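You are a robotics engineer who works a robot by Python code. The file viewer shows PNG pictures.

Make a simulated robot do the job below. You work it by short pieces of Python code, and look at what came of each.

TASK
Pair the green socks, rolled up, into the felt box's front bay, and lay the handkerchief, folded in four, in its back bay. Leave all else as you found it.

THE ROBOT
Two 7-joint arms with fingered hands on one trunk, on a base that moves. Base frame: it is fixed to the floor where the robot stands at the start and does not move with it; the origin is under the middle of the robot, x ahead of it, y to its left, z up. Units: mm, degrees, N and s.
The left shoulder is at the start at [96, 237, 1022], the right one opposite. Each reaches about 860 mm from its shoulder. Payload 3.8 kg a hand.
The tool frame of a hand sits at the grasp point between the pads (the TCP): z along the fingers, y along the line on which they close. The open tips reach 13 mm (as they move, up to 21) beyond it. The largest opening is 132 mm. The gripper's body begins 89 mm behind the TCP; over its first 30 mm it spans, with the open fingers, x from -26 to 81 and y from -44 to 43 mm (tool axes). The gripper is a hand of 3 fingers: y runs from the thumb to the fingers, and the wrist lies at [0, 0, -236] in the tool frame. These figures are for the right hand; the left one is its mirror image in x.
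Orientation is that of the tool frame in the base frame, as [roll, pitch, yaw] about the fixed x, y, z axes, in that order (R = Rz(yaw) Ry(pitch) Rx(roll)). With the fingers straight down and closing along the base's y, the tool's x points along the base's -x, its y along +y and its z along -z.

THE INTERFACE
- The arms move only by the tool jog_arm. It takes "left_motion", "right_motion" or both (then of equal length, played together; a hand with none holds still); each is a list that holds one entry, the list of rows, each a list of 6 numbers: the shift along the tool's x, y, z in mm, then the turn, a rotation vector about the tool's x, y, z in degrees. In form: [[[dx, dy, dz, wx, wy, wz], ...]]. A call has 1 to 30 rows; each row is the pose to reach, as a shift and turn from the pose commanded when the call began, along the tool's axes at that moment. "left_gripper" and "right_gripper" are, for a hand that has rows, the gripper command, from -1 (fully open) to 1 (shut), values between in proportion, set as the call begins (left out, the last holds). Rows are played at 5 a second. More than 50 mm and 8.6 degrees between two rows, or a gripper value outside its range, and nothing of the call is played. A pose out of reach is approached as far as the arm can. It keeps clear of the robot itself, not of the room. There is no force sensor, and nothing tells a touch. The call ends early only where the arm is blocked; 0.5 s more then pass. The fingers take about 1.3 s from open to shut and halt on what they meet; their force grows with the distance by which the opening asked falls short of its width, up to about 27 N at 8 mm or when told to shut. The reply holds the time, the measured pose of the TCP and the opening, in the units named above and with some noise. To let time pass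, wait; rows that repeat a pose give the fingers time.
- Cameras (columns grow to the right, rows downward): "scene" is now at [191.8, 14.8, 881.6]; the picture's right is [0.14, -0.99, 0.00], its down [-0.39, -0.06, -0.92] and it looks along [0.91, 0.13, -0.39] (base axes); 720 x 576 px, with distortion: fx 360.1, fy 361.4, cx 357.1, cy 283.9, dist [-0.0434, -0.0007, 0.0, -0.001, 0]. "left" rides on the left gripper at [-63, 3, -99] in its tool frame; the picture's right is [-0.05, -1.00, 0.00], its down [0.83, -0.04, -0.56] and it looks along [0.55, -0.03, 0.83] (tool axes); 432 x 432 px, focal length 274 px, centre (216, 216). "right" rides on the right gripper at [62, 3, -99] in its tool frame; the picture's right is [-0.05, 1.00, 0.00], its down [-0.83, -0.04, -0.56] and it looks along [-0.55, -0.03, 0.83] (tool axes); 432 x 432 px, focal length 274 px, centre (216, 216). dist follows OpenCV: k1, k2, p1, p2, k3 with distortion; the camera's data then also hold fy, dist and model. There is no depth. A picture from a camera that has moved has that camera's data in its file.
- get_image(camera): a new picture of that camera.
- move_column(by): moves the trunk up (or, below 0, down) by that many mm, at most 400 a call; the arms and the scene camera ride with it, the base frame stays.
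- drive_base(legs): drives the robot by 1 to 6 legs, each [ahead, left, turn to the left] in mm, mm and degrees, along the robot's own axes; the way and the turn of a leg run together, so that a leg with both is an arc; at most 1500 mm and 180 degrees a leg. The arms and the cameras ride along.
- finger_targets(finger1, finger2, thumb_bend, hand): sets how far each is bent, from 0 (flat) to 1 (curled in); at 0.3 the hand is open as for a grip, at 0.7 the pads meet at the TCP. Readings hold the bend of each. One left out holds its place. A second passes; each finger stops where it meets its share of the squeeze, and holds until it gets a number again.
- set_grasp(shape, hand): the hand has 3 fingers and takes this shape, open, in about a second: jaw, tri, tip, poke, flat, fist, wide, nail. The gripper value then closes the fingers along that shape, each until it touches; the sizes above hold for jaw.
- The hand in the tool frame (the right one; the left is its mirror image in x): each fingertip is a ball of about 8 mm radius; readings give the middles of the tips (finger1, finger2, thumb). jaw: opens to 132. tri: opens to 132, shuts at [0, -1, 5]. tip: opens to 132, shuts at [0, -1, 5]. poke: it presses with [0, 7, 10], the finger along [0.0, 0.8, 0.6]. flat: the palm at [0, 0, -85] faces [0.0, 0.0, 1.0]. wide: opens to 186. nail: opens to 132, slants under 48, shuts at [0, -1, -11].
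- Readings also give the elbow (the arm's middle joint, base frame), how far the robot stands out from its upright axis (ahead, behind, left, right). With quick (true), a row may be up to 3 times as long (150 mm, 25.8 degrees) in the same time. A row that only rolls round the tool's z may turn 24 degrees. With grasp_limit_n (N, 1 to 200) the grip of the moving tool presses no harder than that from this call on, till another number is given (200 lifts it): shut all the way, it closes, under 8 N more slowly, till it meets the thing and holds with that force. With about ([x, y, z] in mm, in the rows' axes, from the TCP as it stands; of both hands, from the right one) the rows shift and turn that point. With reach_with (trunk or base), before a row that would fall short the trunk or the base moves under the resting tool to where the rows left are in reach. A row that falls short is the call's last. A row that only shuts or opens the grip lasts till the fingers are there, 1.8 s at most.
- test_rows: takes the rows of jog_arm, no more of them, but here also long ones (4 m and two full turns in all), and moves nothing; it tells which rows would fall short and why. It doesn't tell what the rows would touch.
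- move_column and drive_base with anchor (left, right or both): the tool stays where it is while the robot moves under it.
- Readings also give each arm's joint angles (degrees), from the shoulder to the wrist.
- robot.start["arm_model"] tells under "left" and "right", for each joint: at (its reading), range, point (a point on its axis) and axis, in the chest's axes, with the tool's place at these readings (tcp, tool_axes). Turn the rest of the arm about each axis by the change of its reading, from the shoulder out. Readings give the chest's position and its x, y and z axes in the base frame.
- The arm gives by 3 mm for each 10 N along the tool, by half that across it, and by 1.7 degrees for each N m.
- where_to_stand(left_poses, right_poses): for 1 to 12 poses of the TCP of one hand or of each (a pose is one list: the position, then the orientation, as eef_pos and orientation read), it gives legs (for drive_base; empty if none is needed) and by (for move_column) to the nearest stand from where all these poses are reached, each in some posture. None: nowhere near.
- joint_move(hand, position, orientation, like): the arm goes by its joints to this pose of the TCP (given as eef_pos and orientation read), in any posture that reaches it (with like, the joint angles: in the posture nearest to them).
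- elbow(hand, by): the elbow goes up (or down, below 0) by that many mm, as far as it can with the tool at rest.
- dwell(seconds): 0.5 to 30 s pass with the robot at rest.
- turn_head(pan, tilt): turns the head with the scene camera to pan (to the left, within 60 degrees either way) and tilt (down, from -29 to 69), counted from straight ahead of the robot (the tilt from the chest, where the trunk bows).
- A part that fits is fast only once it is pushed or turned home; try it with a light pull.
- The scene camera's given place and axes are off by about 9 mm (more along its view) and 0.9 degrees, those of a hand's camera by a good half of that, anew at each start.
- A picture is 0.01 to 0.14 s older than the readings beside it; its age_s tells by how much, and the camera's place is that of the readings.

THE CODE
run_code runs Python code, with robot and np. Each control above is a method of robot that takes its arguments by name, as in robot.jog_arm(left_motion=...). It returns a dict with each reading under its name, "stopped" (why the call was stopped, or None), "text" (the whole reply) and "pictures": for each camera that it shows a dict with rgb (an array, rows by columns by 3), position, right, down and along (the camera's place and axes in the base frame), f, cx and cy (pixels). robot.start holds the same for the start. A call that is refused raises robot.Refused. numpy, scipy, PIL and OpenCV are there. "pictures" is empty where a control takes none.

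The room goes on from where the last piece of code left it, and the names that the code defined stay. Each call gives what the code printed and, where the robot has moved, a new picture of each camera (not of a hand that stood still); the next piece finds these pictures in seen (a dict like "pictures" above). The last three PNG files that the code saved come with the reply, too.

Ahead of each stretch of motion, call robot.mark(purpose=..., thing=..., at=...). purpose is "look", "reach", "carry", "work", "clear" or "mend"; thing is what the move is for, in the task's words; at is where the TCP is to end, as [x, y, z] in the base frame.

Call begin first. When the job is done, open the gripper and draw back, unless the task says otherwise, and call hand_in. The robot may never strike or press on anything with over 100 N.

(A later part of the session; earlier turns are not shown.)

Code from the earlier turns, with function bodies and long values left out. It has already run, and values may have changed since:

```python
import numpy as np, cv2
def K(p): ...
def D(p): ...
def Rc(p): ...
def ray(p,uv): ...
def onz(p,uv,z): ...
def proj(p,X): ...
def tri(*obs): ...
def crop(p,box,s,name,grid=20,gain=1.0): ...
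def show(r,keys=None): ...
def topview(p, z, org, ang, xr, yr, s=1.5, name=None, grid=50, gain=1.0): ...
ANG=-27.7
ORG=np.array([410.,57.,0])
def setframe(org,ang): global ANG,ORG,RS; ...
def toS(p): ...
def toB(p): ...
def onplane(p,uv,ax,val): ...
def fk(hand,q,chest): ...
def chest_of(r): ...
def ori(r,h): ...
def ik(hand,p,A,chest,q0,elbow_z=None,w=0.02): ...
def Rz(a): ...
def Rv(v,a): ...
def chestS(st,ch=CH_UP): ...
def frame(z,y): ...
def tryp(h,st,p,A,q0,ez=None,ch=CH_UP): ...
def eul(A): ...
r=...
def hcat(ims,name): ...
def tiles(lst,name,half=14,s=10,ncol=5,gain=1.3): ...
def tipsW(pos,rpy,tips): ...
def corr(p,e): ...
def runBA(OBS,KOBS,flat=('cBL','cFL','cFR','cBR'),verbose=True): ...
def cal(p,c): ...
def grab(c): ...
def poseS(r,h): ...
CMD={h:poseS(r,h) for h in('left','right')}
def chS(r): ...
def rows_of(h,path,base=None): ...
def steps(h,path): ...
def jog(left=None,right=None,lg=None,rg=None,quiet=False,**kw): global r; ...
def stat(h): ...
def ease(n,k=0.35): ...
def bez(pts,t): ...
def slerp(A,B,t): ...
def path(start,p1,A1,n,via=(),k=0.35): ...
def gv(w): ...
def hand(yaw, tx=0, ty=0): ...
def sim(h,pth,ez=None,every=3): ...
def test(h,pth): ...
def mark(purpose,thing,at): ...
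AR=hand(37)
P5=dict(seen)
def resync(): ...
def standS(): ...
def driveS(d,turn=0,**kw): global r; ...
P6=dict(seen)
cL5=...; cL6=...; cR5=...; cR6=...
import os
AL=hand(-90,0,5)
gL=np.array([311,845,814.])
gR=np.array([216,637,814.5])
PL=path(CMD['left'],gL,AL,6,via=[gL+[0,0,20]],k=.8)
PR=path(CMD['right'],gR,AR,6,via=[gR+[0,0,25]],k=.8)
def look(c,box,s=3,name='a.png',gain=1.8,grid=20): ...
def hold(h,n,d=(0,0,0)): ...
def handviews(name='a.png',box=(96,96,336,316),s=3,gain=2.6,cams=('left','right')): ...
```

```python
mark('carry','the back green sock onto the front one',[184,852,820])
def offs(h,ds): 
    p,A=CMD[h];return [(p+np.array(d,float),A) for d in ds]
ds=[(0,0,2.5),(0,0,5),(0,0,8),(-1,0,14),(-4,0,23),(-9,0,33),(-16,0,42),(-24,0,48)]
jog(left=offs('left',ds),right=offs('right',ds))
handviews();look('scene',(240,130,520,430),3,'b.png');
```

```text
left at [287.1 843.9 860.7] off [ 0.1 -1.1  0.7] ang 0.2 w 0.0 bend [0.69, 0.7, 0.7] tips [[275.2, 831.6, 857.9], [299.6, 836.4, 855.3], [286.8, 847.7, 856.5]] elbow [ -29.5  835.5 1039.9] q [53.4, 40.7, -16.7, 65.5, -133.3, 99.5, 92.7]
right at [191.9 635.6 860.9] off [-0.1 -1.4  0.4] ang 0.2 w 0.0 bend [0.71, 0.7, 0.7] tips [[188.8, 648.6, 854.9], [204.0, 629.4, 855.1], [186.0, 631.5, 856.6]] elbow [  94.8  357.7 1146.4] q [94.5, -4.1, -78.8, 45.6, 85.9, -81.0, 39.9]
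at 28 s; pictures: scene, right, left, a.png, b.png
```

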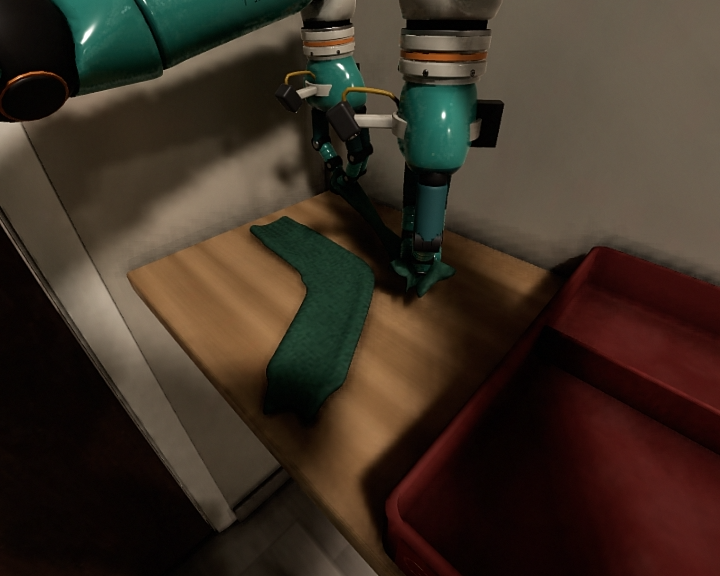

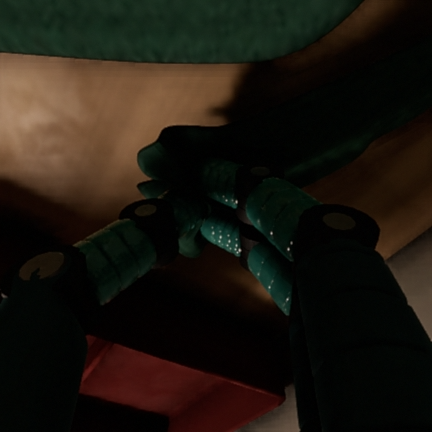

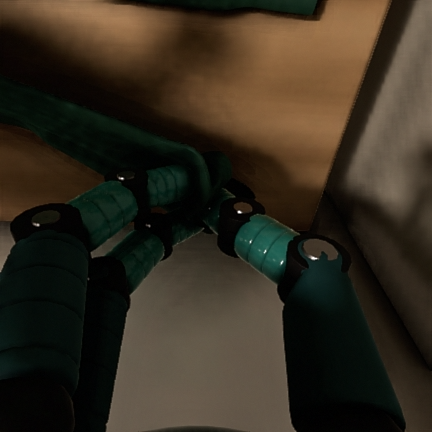

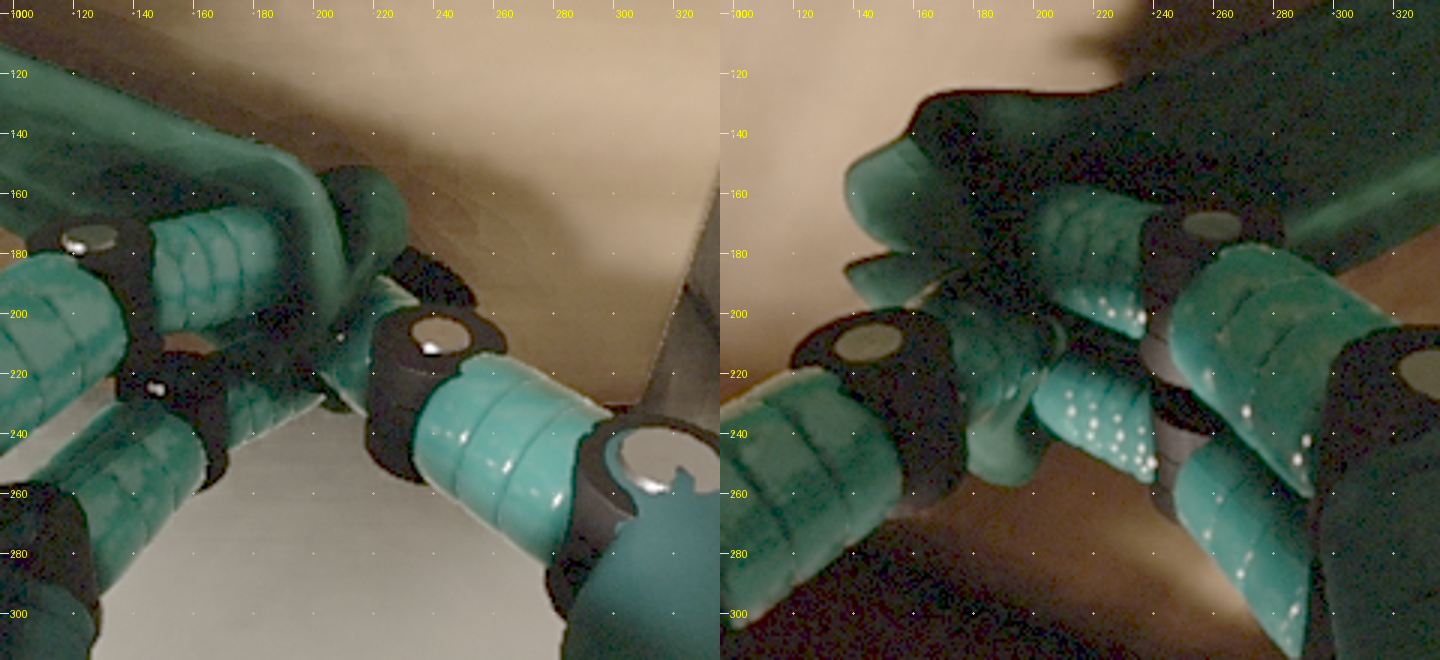

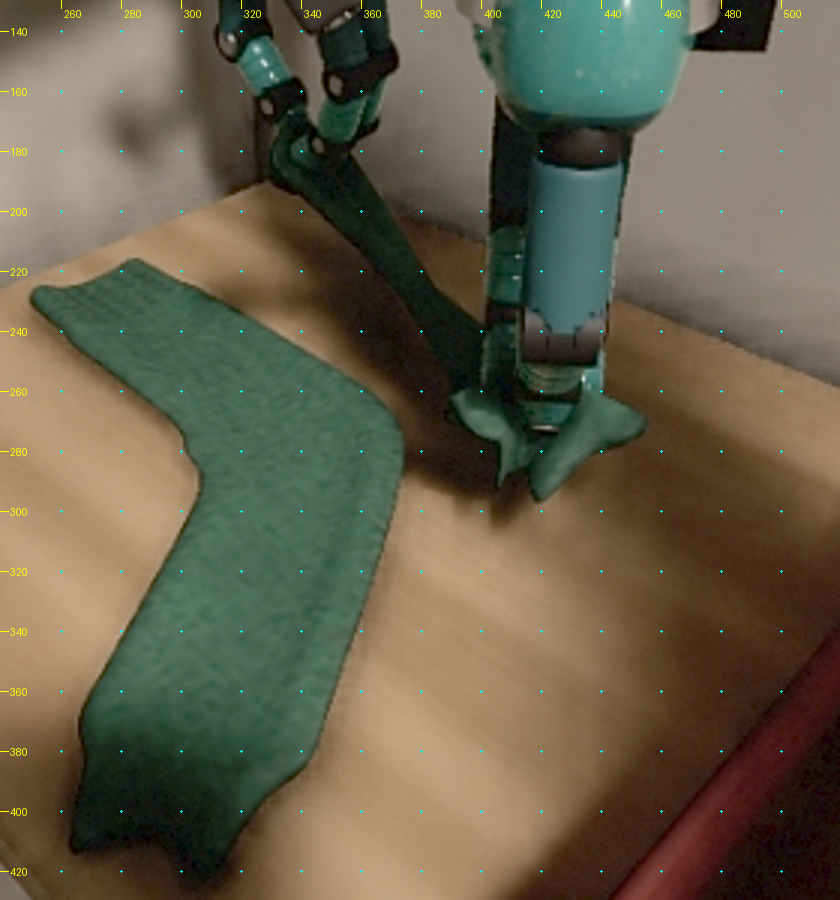

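```python
fL=np.array([181,831,822.]);fR=np.array([82,667,822.])
for st in [(-310,390,8.5),(-300,400,8.5),(-295,395,8.5)]:
    print(st)
    for A in(hand(31),hand(31,-8)):tryp('right',st,fR,A,r['right_joint angles'])
    tryp('left',st,fL,hand(-92,0,3),r['left_joint angles'],1040)
    tryp('left',st,fL+[0,22,50],hand(-92,0,3),r['left_joint angles'],1040)
print(r['stands out'])
```

```text
(-310, 390, 8.5)
right [ 82. 667. 822.] err 0.8 0.1 q [ 96.2 -20.  -87.2  21.4  95.2 -75.6  37.2] elbow [ -53.4  408.6 1129.4] wrist [  81.3  665.9 1058.5]
right [ 82. 667. 822.] err 0.0 0.0 q [ 92.2  -9.8 -82.9  46.3  78.3 -72.4  53.8] elbow [ -10.6  366.2 1124.5] wrist [  53.7  650.  1056. ]
left [181. 831. 822.] err 0.0 0.0 q [  50.7   44.8  -25.7   67.5 -125.6   94.1   94.8] elbow [-129.6  842.8 1038.5] wrist [ 168.6  831.4 1058.1]
left [181. 853. 872.] err 0.0 0.0 q [  51.7   42.7  -13.3   67.9 -133.   104.    89.1] elbow [-122.2  837.2 1040.5] wrist [ 168.6  853.4 1108.1]
(-300, 400, 8.5)
right [ 82. 667. 822.] err 0.0 0.0 q [ 92.6 -13.6 -80.5  36.   84.5 -77.9  45.3] elbow [ -15.5  391.9 1123.4] wrist [  81.9  667.  1058.3]
right [ 82. 667. 822.] err 0.0 0.0 q [ 91.4  -6.7 -83.3  53.7  76.8 -73.   58.1] elbow [  10.8  362.1 1124.2] wrist [  53.7  650.  1056. ]
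left [181. 831. 822.] err 0.0 0.0 q [  49.4   46.6  -27.7   72.2 -123.5   93.9   98.3] elbow [-128.4  860.4 1038.3] wrist [ 168.6  831.4 1058.1]
left [181. 853. 872.] err 0.0 0.0 q [  50.1   44.8  -16.    72.6 -129.4  103.8   93. ] elbow [-122.5  856.3 1039.8] wrist [ 168.6  853.4 1108.1]
(-295, 395, 8.5)
right [ 82. 667. 822.] err 0.0 0.0 q [ 92.8 -14.9 -80.4  34.7  84.5 -77.9  45.3] elbow [ -15.6  391.9 1123.4] wrist [  81.9  667.  1058.3]
right [ 82. 667. 822.] err 0.0 0.0 q [ 91.7  -7.7 -83.3  52.8  76.9 -73.1  58.3] elbow [  12.   361.9 1124.2] wrist [  53.7  650.  1056. ]
left [181. 831. 822.] err 0.0 0.0 q [  48.6   47.5  -27.4   73.1 -123.1   93.9   98.2] elbow [-128.4  859.6 1038.3] wrist [ 168.6  831.4 1058.1]
left [181. 853. 872.] err 0.0 0.0 q [  49.3   45.7  -15.8   73.5 -128.7  103.8   93. ] elbow [-122.5  855.6 1039.7] wrist [ 168.6  853.4 1108.1]
[601.0, 280.0, 477.0, 320.0]
at 28 s; pictures: none, as the robot has not moved
```

```python
AL2=hand(-92,0,3);AR2=hand(31,-12)
dB=np.array([-92,-22,0.]);dl=np.array([-22,8,-53.])
PL=path(CMD['left'],fL-dl-dB,AL2,6);PR=path(CMD['right'],fR-dl-dB,AR2,6)
print(PL[-1][0],PR[-1][0]);test('right',PR)
jog(left=PL,right=PR)
if r['stopped'] is None:
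    driveS(dB);stat('left');stat('right')
handviews(box=(0,0,432,432),s=2,gain=2.2);look('scene',(220,130,520,400),4,'b.png');
```

```text
[295. 845. 875.] [196. 681. 875.]
every row is in reach
right fingertips at the last pose, as now bent (base frame): [[908.0, 579.0, 871.0], [910.0, 555.0, 871.0], [896.0, 567.0, 869.0]]
left at [295.7 844.6 873.9] off [ 0.7 -0.4 -1.1] ang 0.4 w 0.0 bend [0.7, 0.7, 0.7] tips [[283.3, 832.7, 870.6], [307.8, 836.8, 868.1], [295.3, 848.5, 869.7]] elbow [  -9.6  831.9 1057.1] q [58.1, 40.2, -18.2, 59.7, -132.8, 101.1, 89.3]
right at [196.  681.2 874.8] off [ 0.   0.2 -0.2] ang 0.0 w 0.0 bend [0.71, 0.7, 0.7] tips [[195.2, 695.1, 870.0], [208.3, 674.4, 870.4], [190.6, 678.3, 869.1]] elbow [  91.3  366.8 1151.8] q [96.6, -5.5, -80.1, 50.4, 77.9, -73.9, 54.6]
None (array([-314. ,  372.6]), 8.700000000000003)
left at [203.6 822.7 874.2] off [0. 0. 0.] ang 0.0 w 0.0 bend [0.7, 0.7, 0.7] tips [[191.2, 810.8, 870.9], [215.7, 814.8, 868.4], [203.2, 826.5, 870.0]] elbow [-101.7  807.2 1060.2] q [58.1, 40.2, -18.2, 59.7, -132.8, 101.1, 89.3]
right at [103.5 657.9 874.8] off [0. 0. 0.] ang 0.0 w 0.0 bend [0.71, 0.7, 0.7] tips [[102.7, 671.8, 870.1], [115.8, 651.1, 870.3], [98.1, 655.0, 869.1]] elbow [  -2.4  344.  1152.3] q [96.6, -5.5, -80.0, 50.4, 77.9, -73.9, 54.5]
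at 33 s; pictures: scene, right, left, a.png, b.png
```

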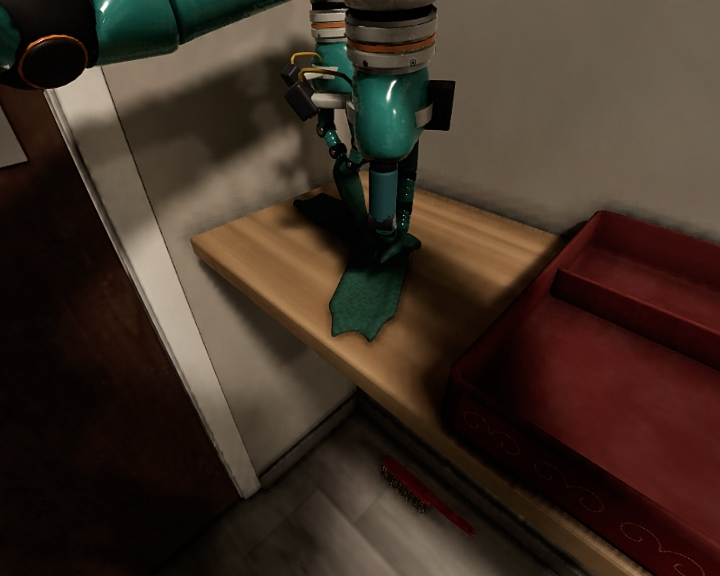

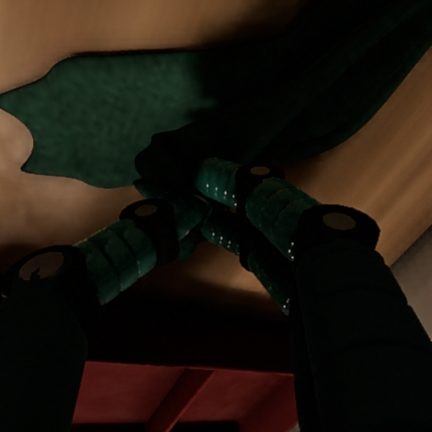

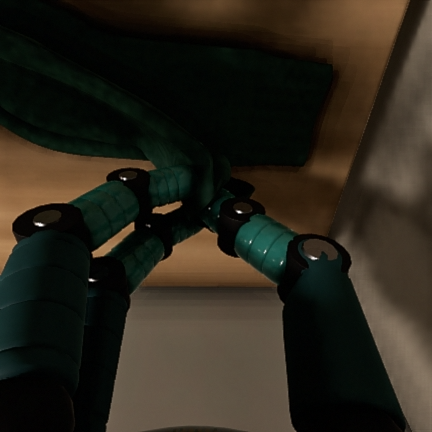

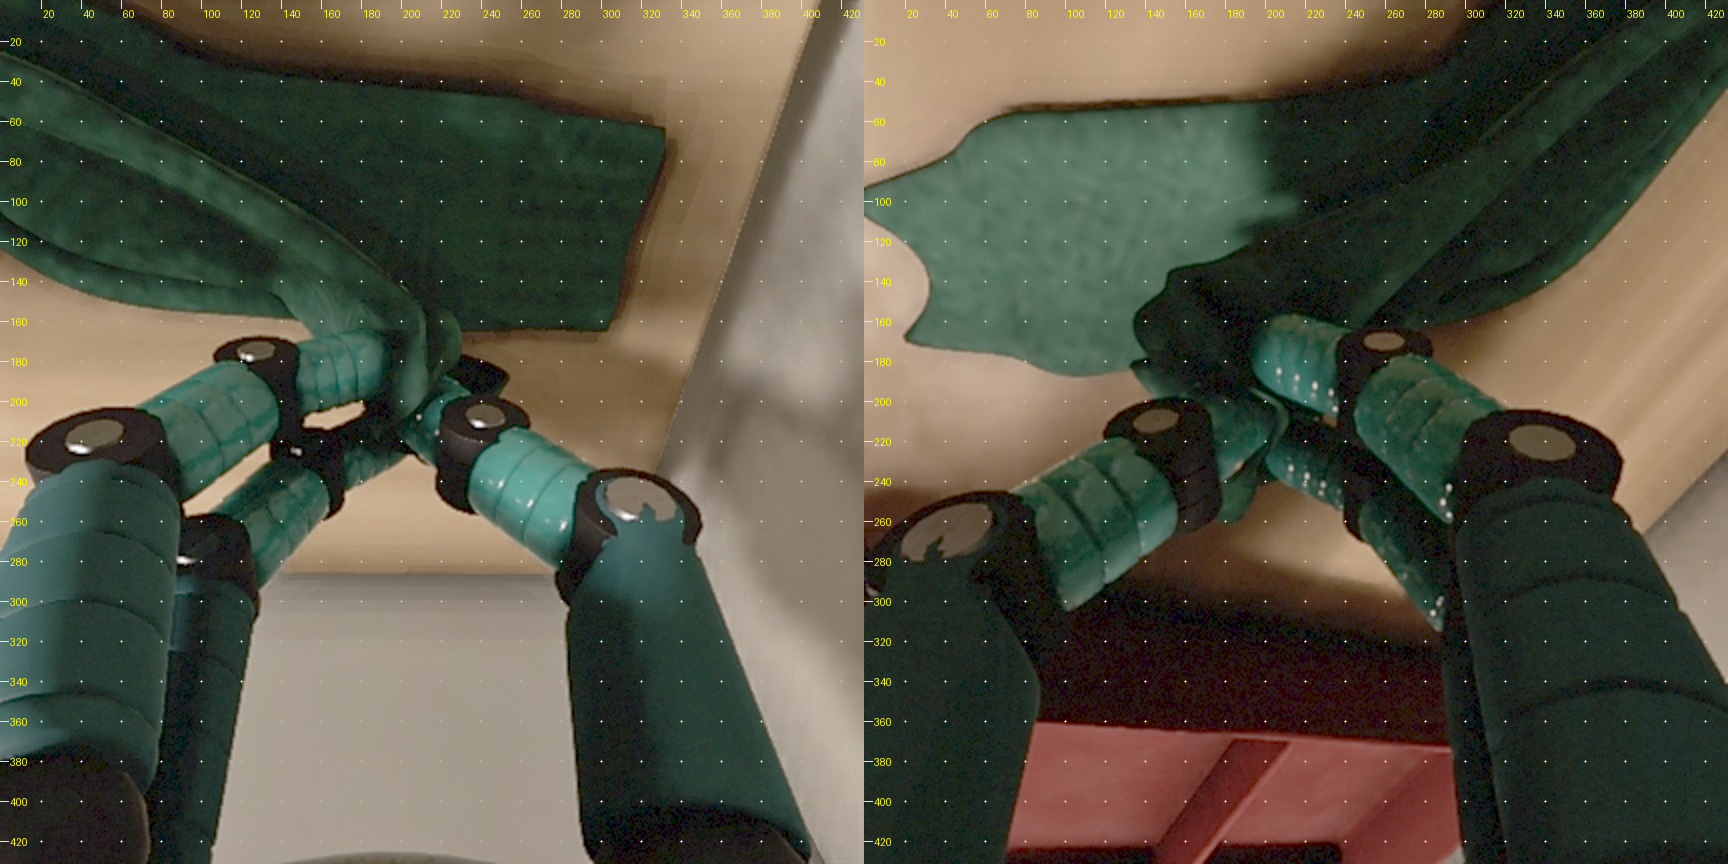

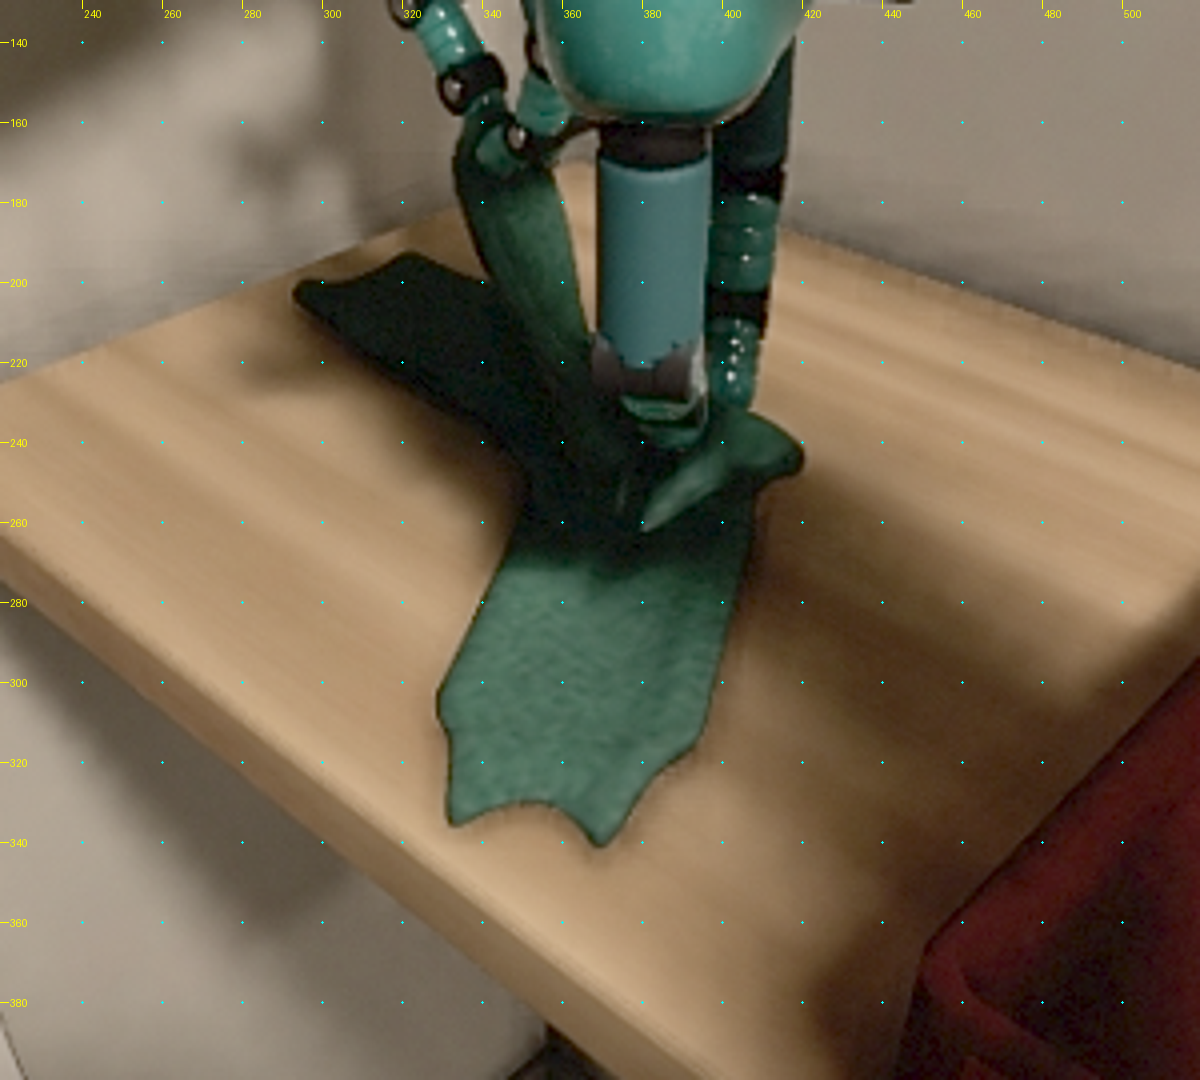

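```python
fL=np.array([181,834,823.]);fR=np.array([79,665,823.])
PL=path(CMD['left'],fL,AL2,7,via=[fL+[4,0,28]],k=.7);PR=path(CMD['right'],fR,AR2,7,via=[fR+[4,0,28]],k=.7)
jog(left=PL,right=PR)
handviews(box=(0,0,432,432),s=2,gain=2.4);look('scene',(260,150,460,360),5,'b.png',gain=2.2);
```

```text
left at [181.5 835.5 823.5] off [0.5 1.5 0.5] ang 0.2 w 0.0 bend [0.7, 0.7, 0.7] tips [[169.1, 823.5, 820.2], [193.5, 827.6, 817.7], [181.1, 839.3, 819.3]] elbow [-124.5  816.8 1032. ] q [51.4, 40.9, -18.4, 62.2, -132.6, 96.4, 88.7]
right at [ 78.4 663.9 824.1] off [-0.6 -1.1  1.1] ang 0.1 w 0.0 bend [0.71, 0.7, 0.7] tips [[77.5, 677.7, 819.3], [90.6, 657.0, 819.7], [72.9, 660.9, 818.4]] elbow [ -16.1  352.6 1124.9] q [91.9, -9.6, -83.0, 48.3, 74.0, -70.5, 56.9]
at 36 s; pictures: scene, right, left, a.png, b.png
```

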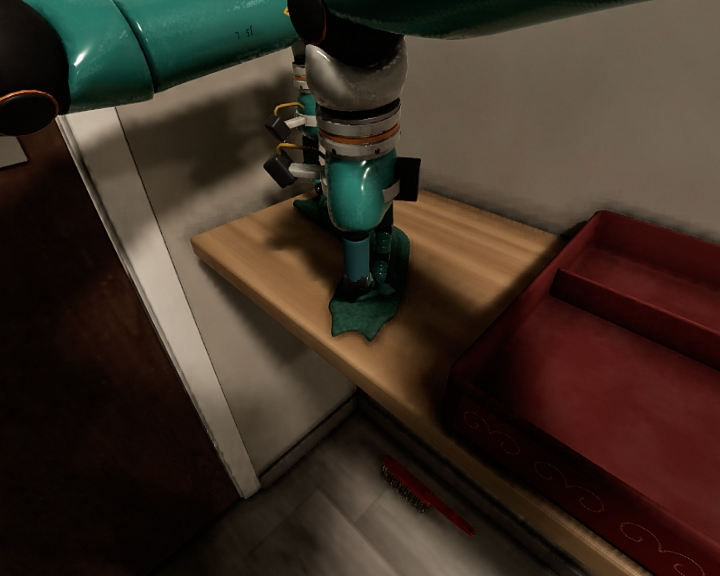

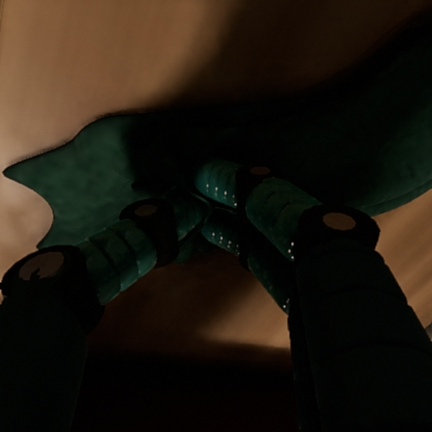

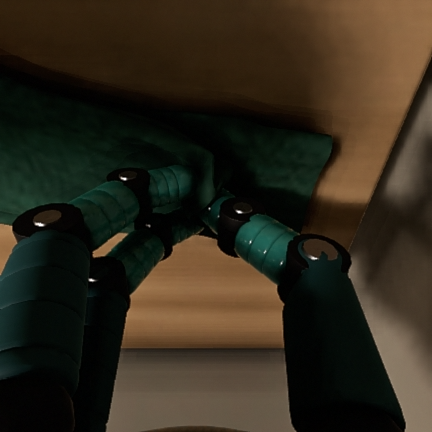

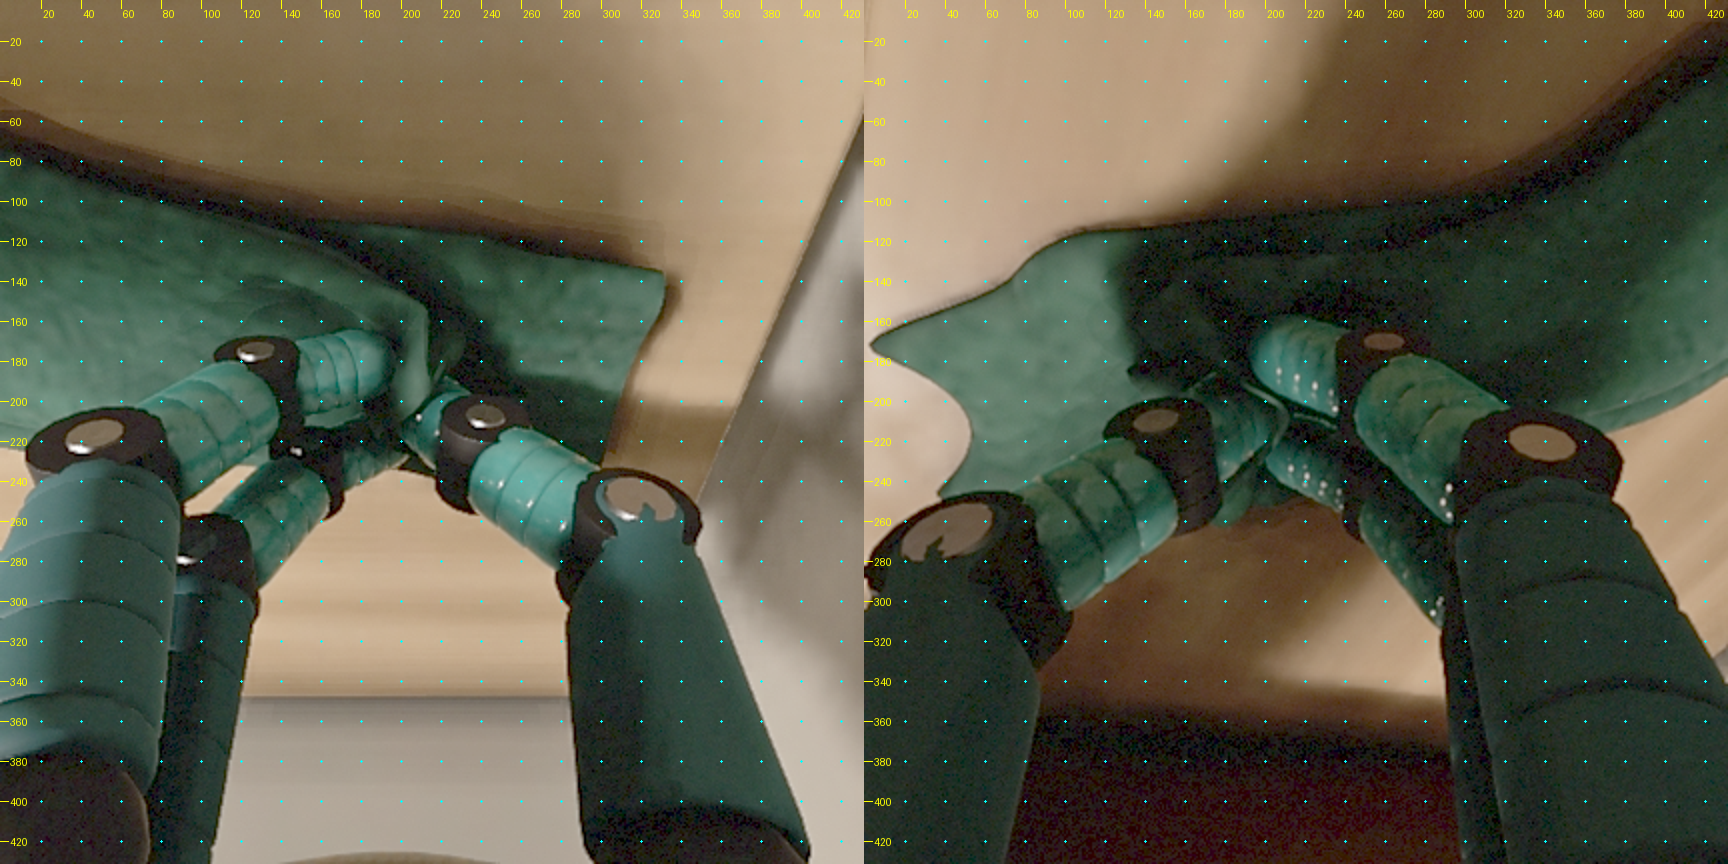

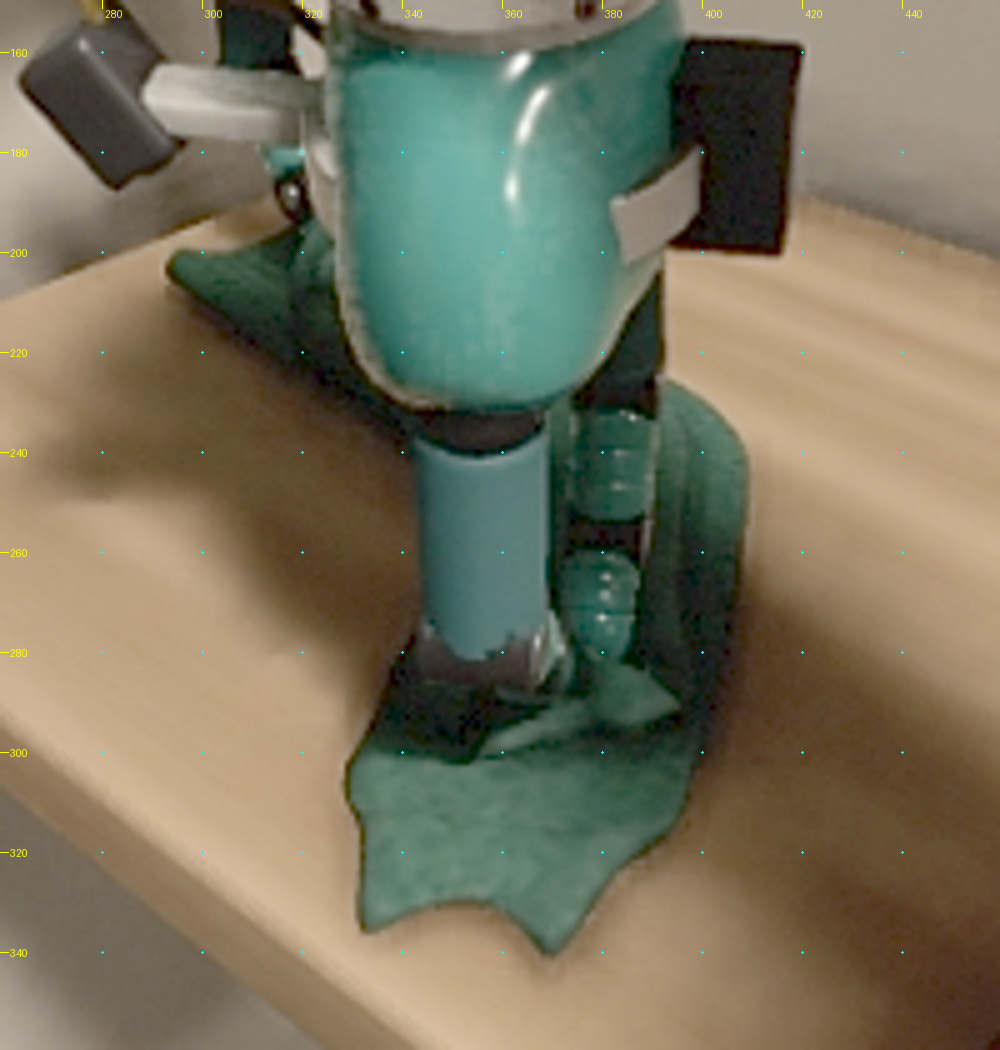

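```python
mark('clear','the paired socks',[181,856,860])
eL=np.array([182,857,820.5]);eR=np.array([60,653.5,823.5]);AR3=hand(31,-5)
PL=path(CMD['left'],eL,AL2,3,k=0);PR=path(CMD['right'],eR,AR3,3,k=0)
PL+=[(eL+[0,1,z],AL2) for z in(0,6,18,32,42)];PR+=[(eR+[-0.2*z,-0.12*z,z],AR3) for z in(0,6,18,32,42)]
jog(left=PL,right=PR,lg=gv(48),rg=gv(48))
handviews(box=(0,0,432,432),s=2,gain=2.4);look('scene',(260,150,460,360),5,'b.png',gain=2.2);
```

```text
left at [181.4 857.6 861.3] off [-0.6 -0.4 -1.2] ang 0.1 w 48.6 bend [0.55, 0.55, 0.55] tips [[169.2, 826.7, 856.0], [192.6, 825.5, 856.5], [182.9, 890.0, 856.9]] elbow [-123.1  828.6 1055. ] q [54.2, 44.3, -17.7, 61.1, -130.3, 99.3, 86.6]
right at [ 51.  647.7 865.9] off [-0.6 -0.8  0.4] ang 0.1 w 49.0 bend [0.55, 0.55, 0.55] tips [[71.9, 674.3, 863.8], [85.7, 654.2, 863.5], [22.3, 630.5, 859.2]] elbow [  -5.4  344.5 1148.3] q [95.4, -6.3, -79.2, 54.6, 80.9, -79.0, 58.0]
at 38 s; pictures: scene, right, left, a.png, b.png
```

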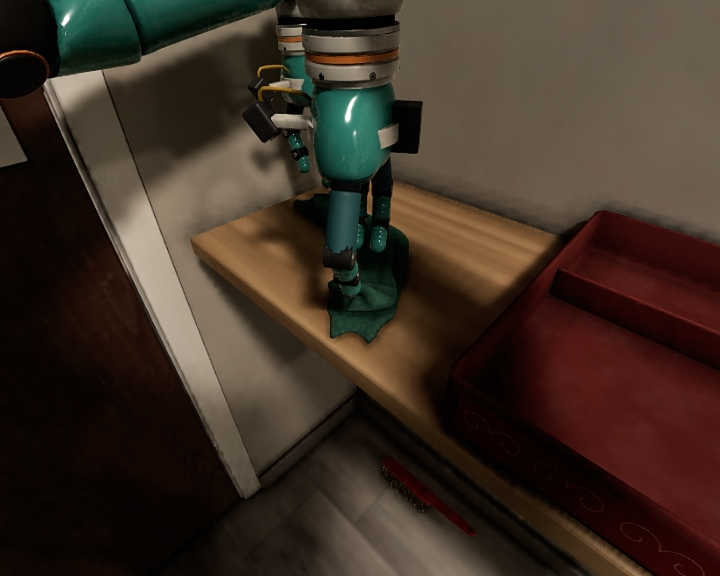

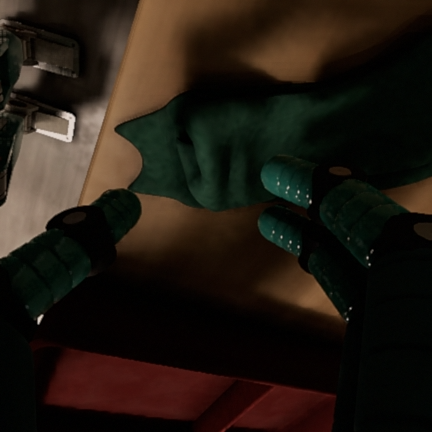

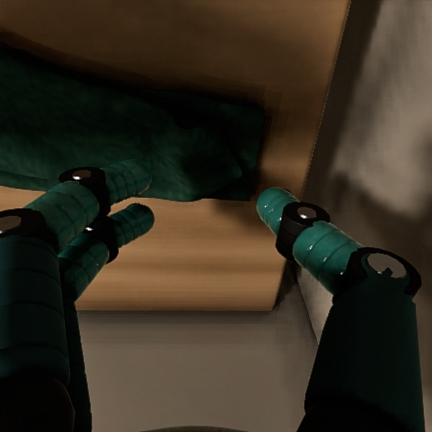

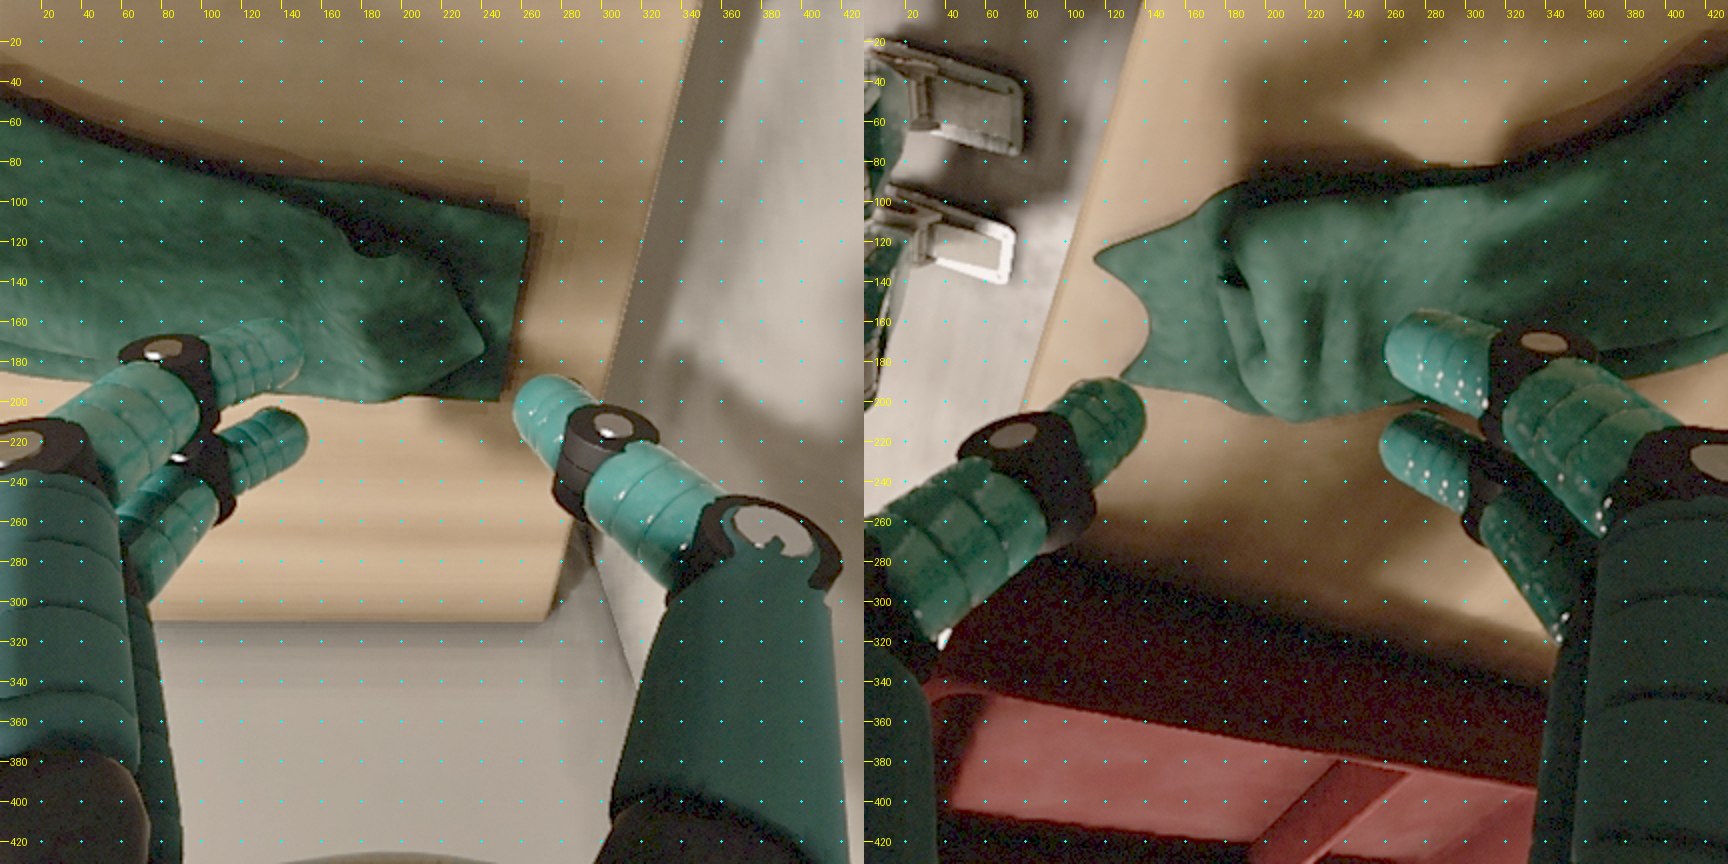

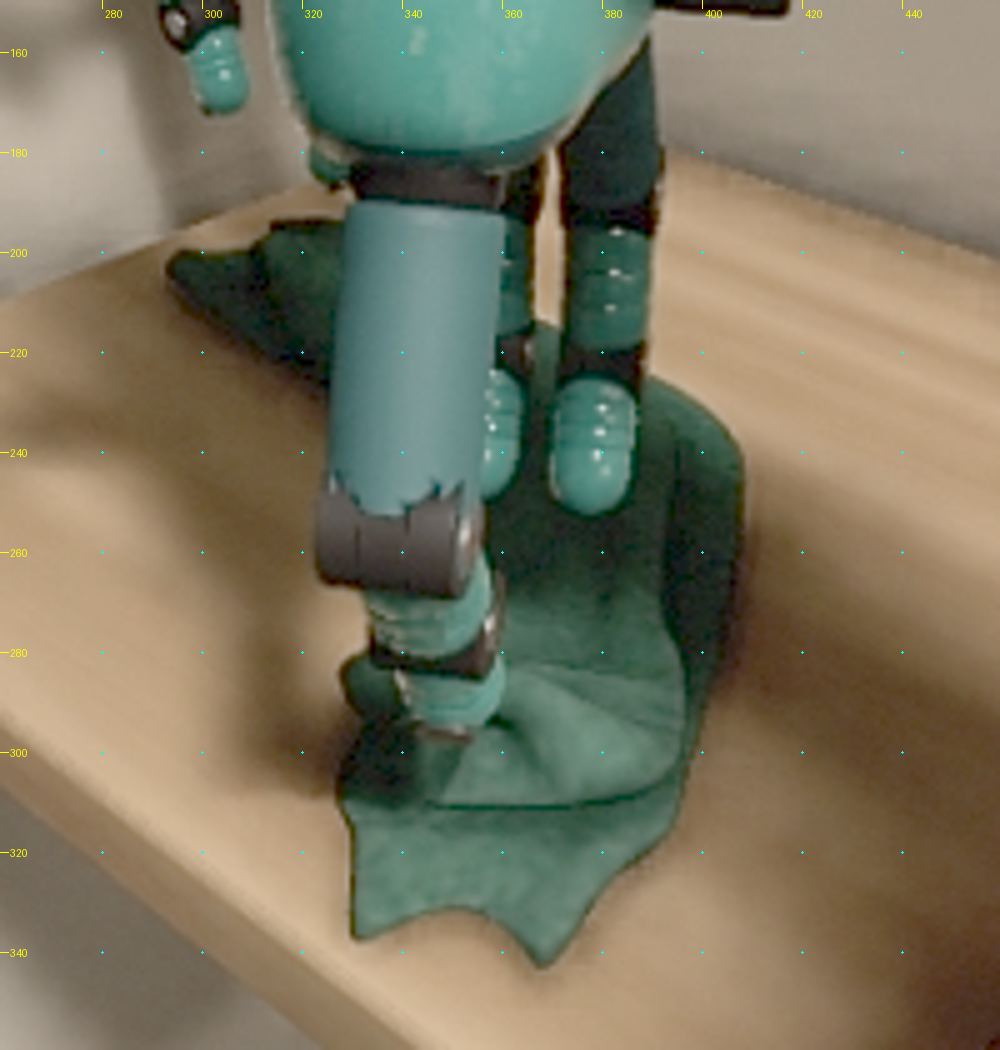

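```python
def lh(d,t,lean=0):
    # left hand, fingers at the rear, thumb ahead; d = rolling heading; t>0 leans the wrist ahead
    return hand(d+180,-t,lean)
print(lh(31,30)[:,2].round(2),lh(31,30)[:,1].round(2))
for st in [(-260,285,10),(-250,270,12),(-270,280,5)]:
    print(st);q=r['left_joint angles']
    for p,d,t in [((40,640,815),31,-12),((70,660,820),31,-35),((100,677,840),31,45),((160,720,840),50,40),((175,720,822),80,-35),((180,800,840),88,20),((115,405,860),90,0)]:
        q=tryp('left',st,p,lh(d,t),q,1050)
```

```text
[-0.4 -0.3 -0.9] [-0.7 -0.5  0.5]
(-260, 285, 10)
left [ 40 640 815] err 0.0 0.0 q [  28.3   64.9  -36.9  127.2 -128.9   89.5   77.8] elbow [-224.6  814.5 1049.2] wrist [  -2.1  614.7 1046.2]
left [ 70 660 820] err 0.0 0.0 q [  26.2   66.6  -46.6  133.  -159.3   84.4   88.5] elbow [-237.7  817.2 1049.3] wrist [ -46.2  590.2 1013.7]
left [100 677 840] err 0.1 0.0 q [ 68.8  45.9 -69.7  40.9 -71.7 112.   29.6] elbow [ -38.5  722.5 1099.3] wrist [ 243.1  763.1 1007.1]
left [160 720 840] err 12.7 1.8 q [ 74.7  38.4 -77.7  10.8 -63.3 108.4  26. ] elbow [  -7.4  681.7 1106.7] wrist [ 241.6  827.8 1028.7]
left [175 720 822] err 98.4 14.5 q [  80.4   11.9 -144.     5.   -58.3   77.    90.9] elbow [  19.9  553.3 1066.1] wrist [302.3 592.5 976. ]
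left [180 800 840] err 0.0 0.0 q [  54.4   50.   -20.1   43.7 -107.6   98.3   70.7] elbow [ -91.4  761.7 1072.3] wrist [ 182.7  880.8 1062.1]
left [115 405 860] err 0.0 0.0 q [  63.6   32.1  -56.4  105.7 -114.3  101.8  157.2] elbow [ -23.6  665.5 1047.6] wrist [ 115.   405.  1096.4]
(-250, 270, 12)
left [ 40 640 815] err 0.0 0.0 q [  27.6   65.1  -35.7  126.5 -128.5   88.8   74.5] elbow [-236.1  801.  1049.3] wrist [  -2.1  614.7 1046.2]
left [ 70 660 820] err 0.0 0.0 q [  24.6   67.   -44.4  132.4 -158.8   82.2   85.3] elbow [-252.8  803.5 1049.4] wrist [ -46.2  590.2 1013.7]
left [100 677 840] err 0.2 0.0 q [ 71.1  44.2 -74.3  37.2 -70.1 112.   25.8] elbow [ -34.1  705.3 1103.4] wrist [ 243.1  763.  1007.1]
left [160 720 840] err 16.9 2.4 q [ 75.4  38.  -80.9  10.8 -61.5 108.1  24.6] elbow [  -9.1  672.4 1108.1] wrist [ 236.6  824.4 1031.2]
left [175 720 822] err 98.3 14.4 q [  80.5   11.9 -144.     5.   -58.2   75.8   89.1] elbow [  20.6  548.  1066.8] wrist [301.7 597.2 977.4]
left [180 800 840] err 0.1 0.0 q [  57.6   48.   -19.7   38.1 -110.5   98.7   66.3] elbow [ -81.9  742.5 1078.5] wrist [ 182.7  880.7 1062.1]
left [115 405 860] err 0.0 0.0 q [  63.3   32.8  -56.5  107.1 -114.1  101.8  156. ] elbow [ -29.4  662.3 1047.5] wrist [ 115.   405.  1096.4]
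(-270, 280, 5)
left [ 40 640 815] err 0.0 0.0 q [  19.4   67.   -28.3  128.6 -129.1   89.4   77.6] elbow [-225.4  813.6 1049.5] wrist [  -2.1  614.7 1046.2]
left [ 70 660 820] err 0.0 0.0 q [  16.7   68.4  -37.6  134.3 -159.9   84.2   88.1] elbow [-239.2  815.8 1049.4] wrist [ -46.2  590.2 1013.7]
left [100 677 840] err 0.1 0.0 q [ 63.6  52.5 -63.9  45.8 -72.6 112.   31.7] elbow [ -40.4  731.8 1096.9] wrist [ 243.1  763.1 1007.1]
left [160 720 840] err 8.3 1.2 q [ 71.6  43.4 -72.9  10.8 -66.  109.3  25.3] elbow [   0.6  681.2 1104.9] wrist [ 247.3  830.7 1026.1]
left [175 720 822] err 104.4 15.4 q [  78.6   16.9 -144.     5.   -56.6   77.2   90.5] elbow [  29.5  552.7 1064.1] wrist [311.3 594.5 973.1]
left [180 800 840] err 0.0 0.0 q [  48.3   55.2  -16.3   47.1 -105.3   98.3   71.9] elbow [ -93.4  766.4 1069.9] wrist [ 182.8  880.8 1062.1]
left [115 405 860] err 0.0 0.0 q [  60.7   37.4  -53.8  108.4 -113.8  101.7  158.7] elbow [ -17.   668.9 1047.6] wrist [ 115.   405.  1096.4]
at 38 s; pictures: none, as the robot has not moved
```

```python
cR7,cL7,cS7=grab('right'),grab('left'),grab('scene')
hcat([topview(cR7,808,ORG,ANG,(-10,190),(570,770),3.5,gain=2.4,grid=20),topview(cS7,808,ORG,ANG,(-10,190),(570,770),3.5,gain=2.4,grid=20)],'a.png')
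topview(cL7,812,ORG,ANG,(110,260),(720,920),4,'b.png',gain=2.4,grid=20);
```

```text
at 38 s; pictures: a.png, b.png
```

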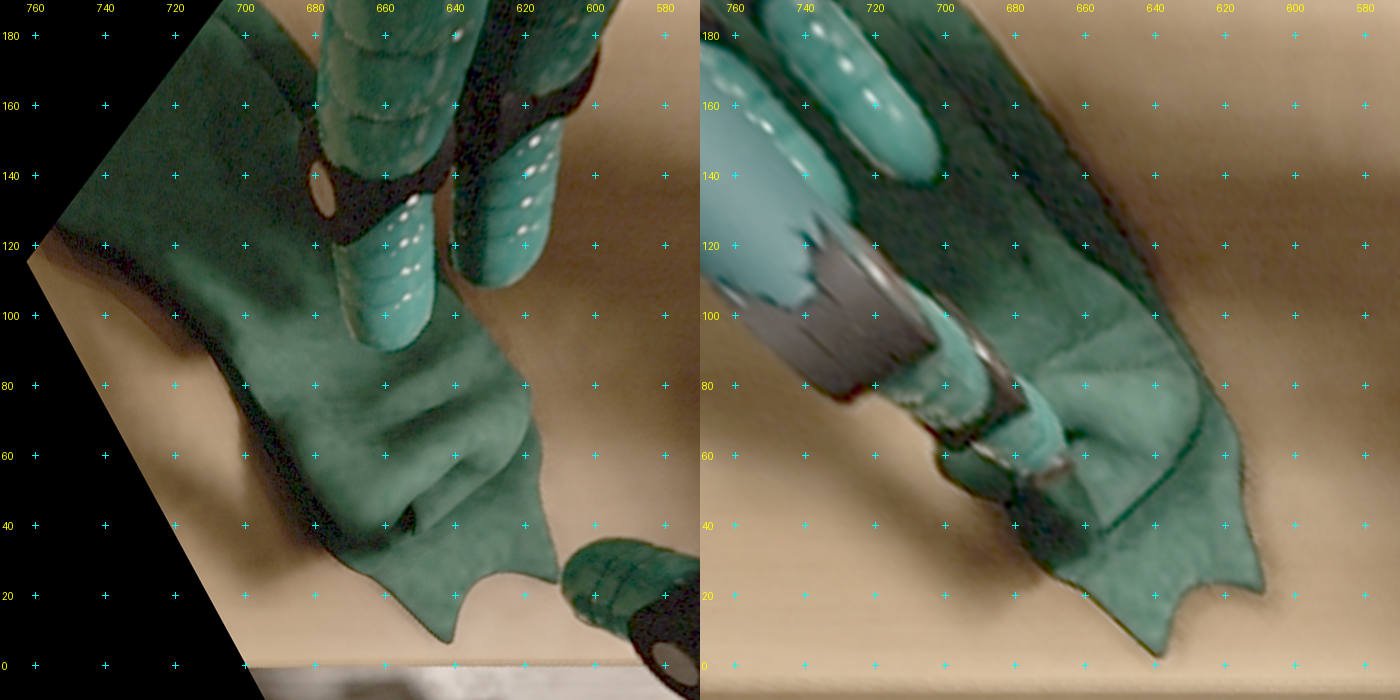

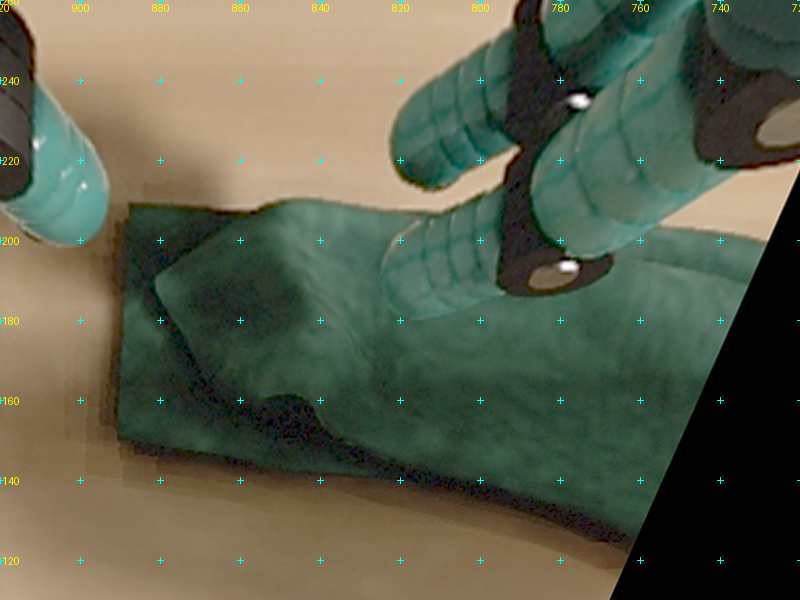

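```python
mark('clear','the paired socks',[40,250,1000])
PR=path(CMD['right'],np.array([40,250,1000.]),hand(90),16,via=[(30,600,980)])
print(steps('right',PR));jog(right=PR,rg=gv(48))
def u(d): return np.array([np.cos(np.radians(d)),np.sin(np.radians(d)),0])
def tcp_for_rear(pt,A,w): return np.array(pt,float)-A@np.array([0,w/2+8,5.])
T0=np.array([15,626.5,0]);A1=lh(31,-12);w1=34
g1=tcp_for_rear(T0+8*u(31)+[0,0,811],A1,w1);print(g1)
mark('reach','the toes of the green socks',g1)
driveS(np.array([-250,295])-standS()[0])
PL=path(CMD['left'],g1+[0,0,24],A1,14,via=[(120,690,900),g1+[0,0,55]])
print(steps('left',PL));jog(left=PL,lg=gv(w1))
handviews(box=(60,60,372,332),s=3,gain=2.4,cams=('left',));look('scene',(200,130,440,370),4,'b.png',gain=2.2);
```

```text
[37.4  4.3]
right at [  38.1  248.9 1002.4] off [-1.9 -1.1  2.4] ang 0.2 w 49.0 bend [0.55, 0.55, 0.55] tips [[25.9, 280.1, 997.6], [50.3, 281.6, 997.2], [38.1, 215.0, 998.6]] elbow [   2.2  -49.2 1229.8] q [84.7, 69.6, -63.5, 130.7, 98.2, -90.8, -1.5]
[ 41.9 642.7 821.1]
None (array([-253. ,  297.7]), 8.600000000000001)
[28.3  4.9]
left at [ 41.7 641.7 845.2] off [-0.2 -1.   0.1] ang 0.2 w 33.3 bend [0.59, 0.59, 0.6] tips [[15.3, 640.1, 834.3], [27.7, 619.2, 834.6], [64.6, 654.4, 846.9]] elbow [-203.8  836.7 1066.9] q [30.0, 67.8, -35.5, 132.5, -124.9, 92.5, 82.5]
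at 47 s; pictures: scene, right, left, a.png, b.png
```

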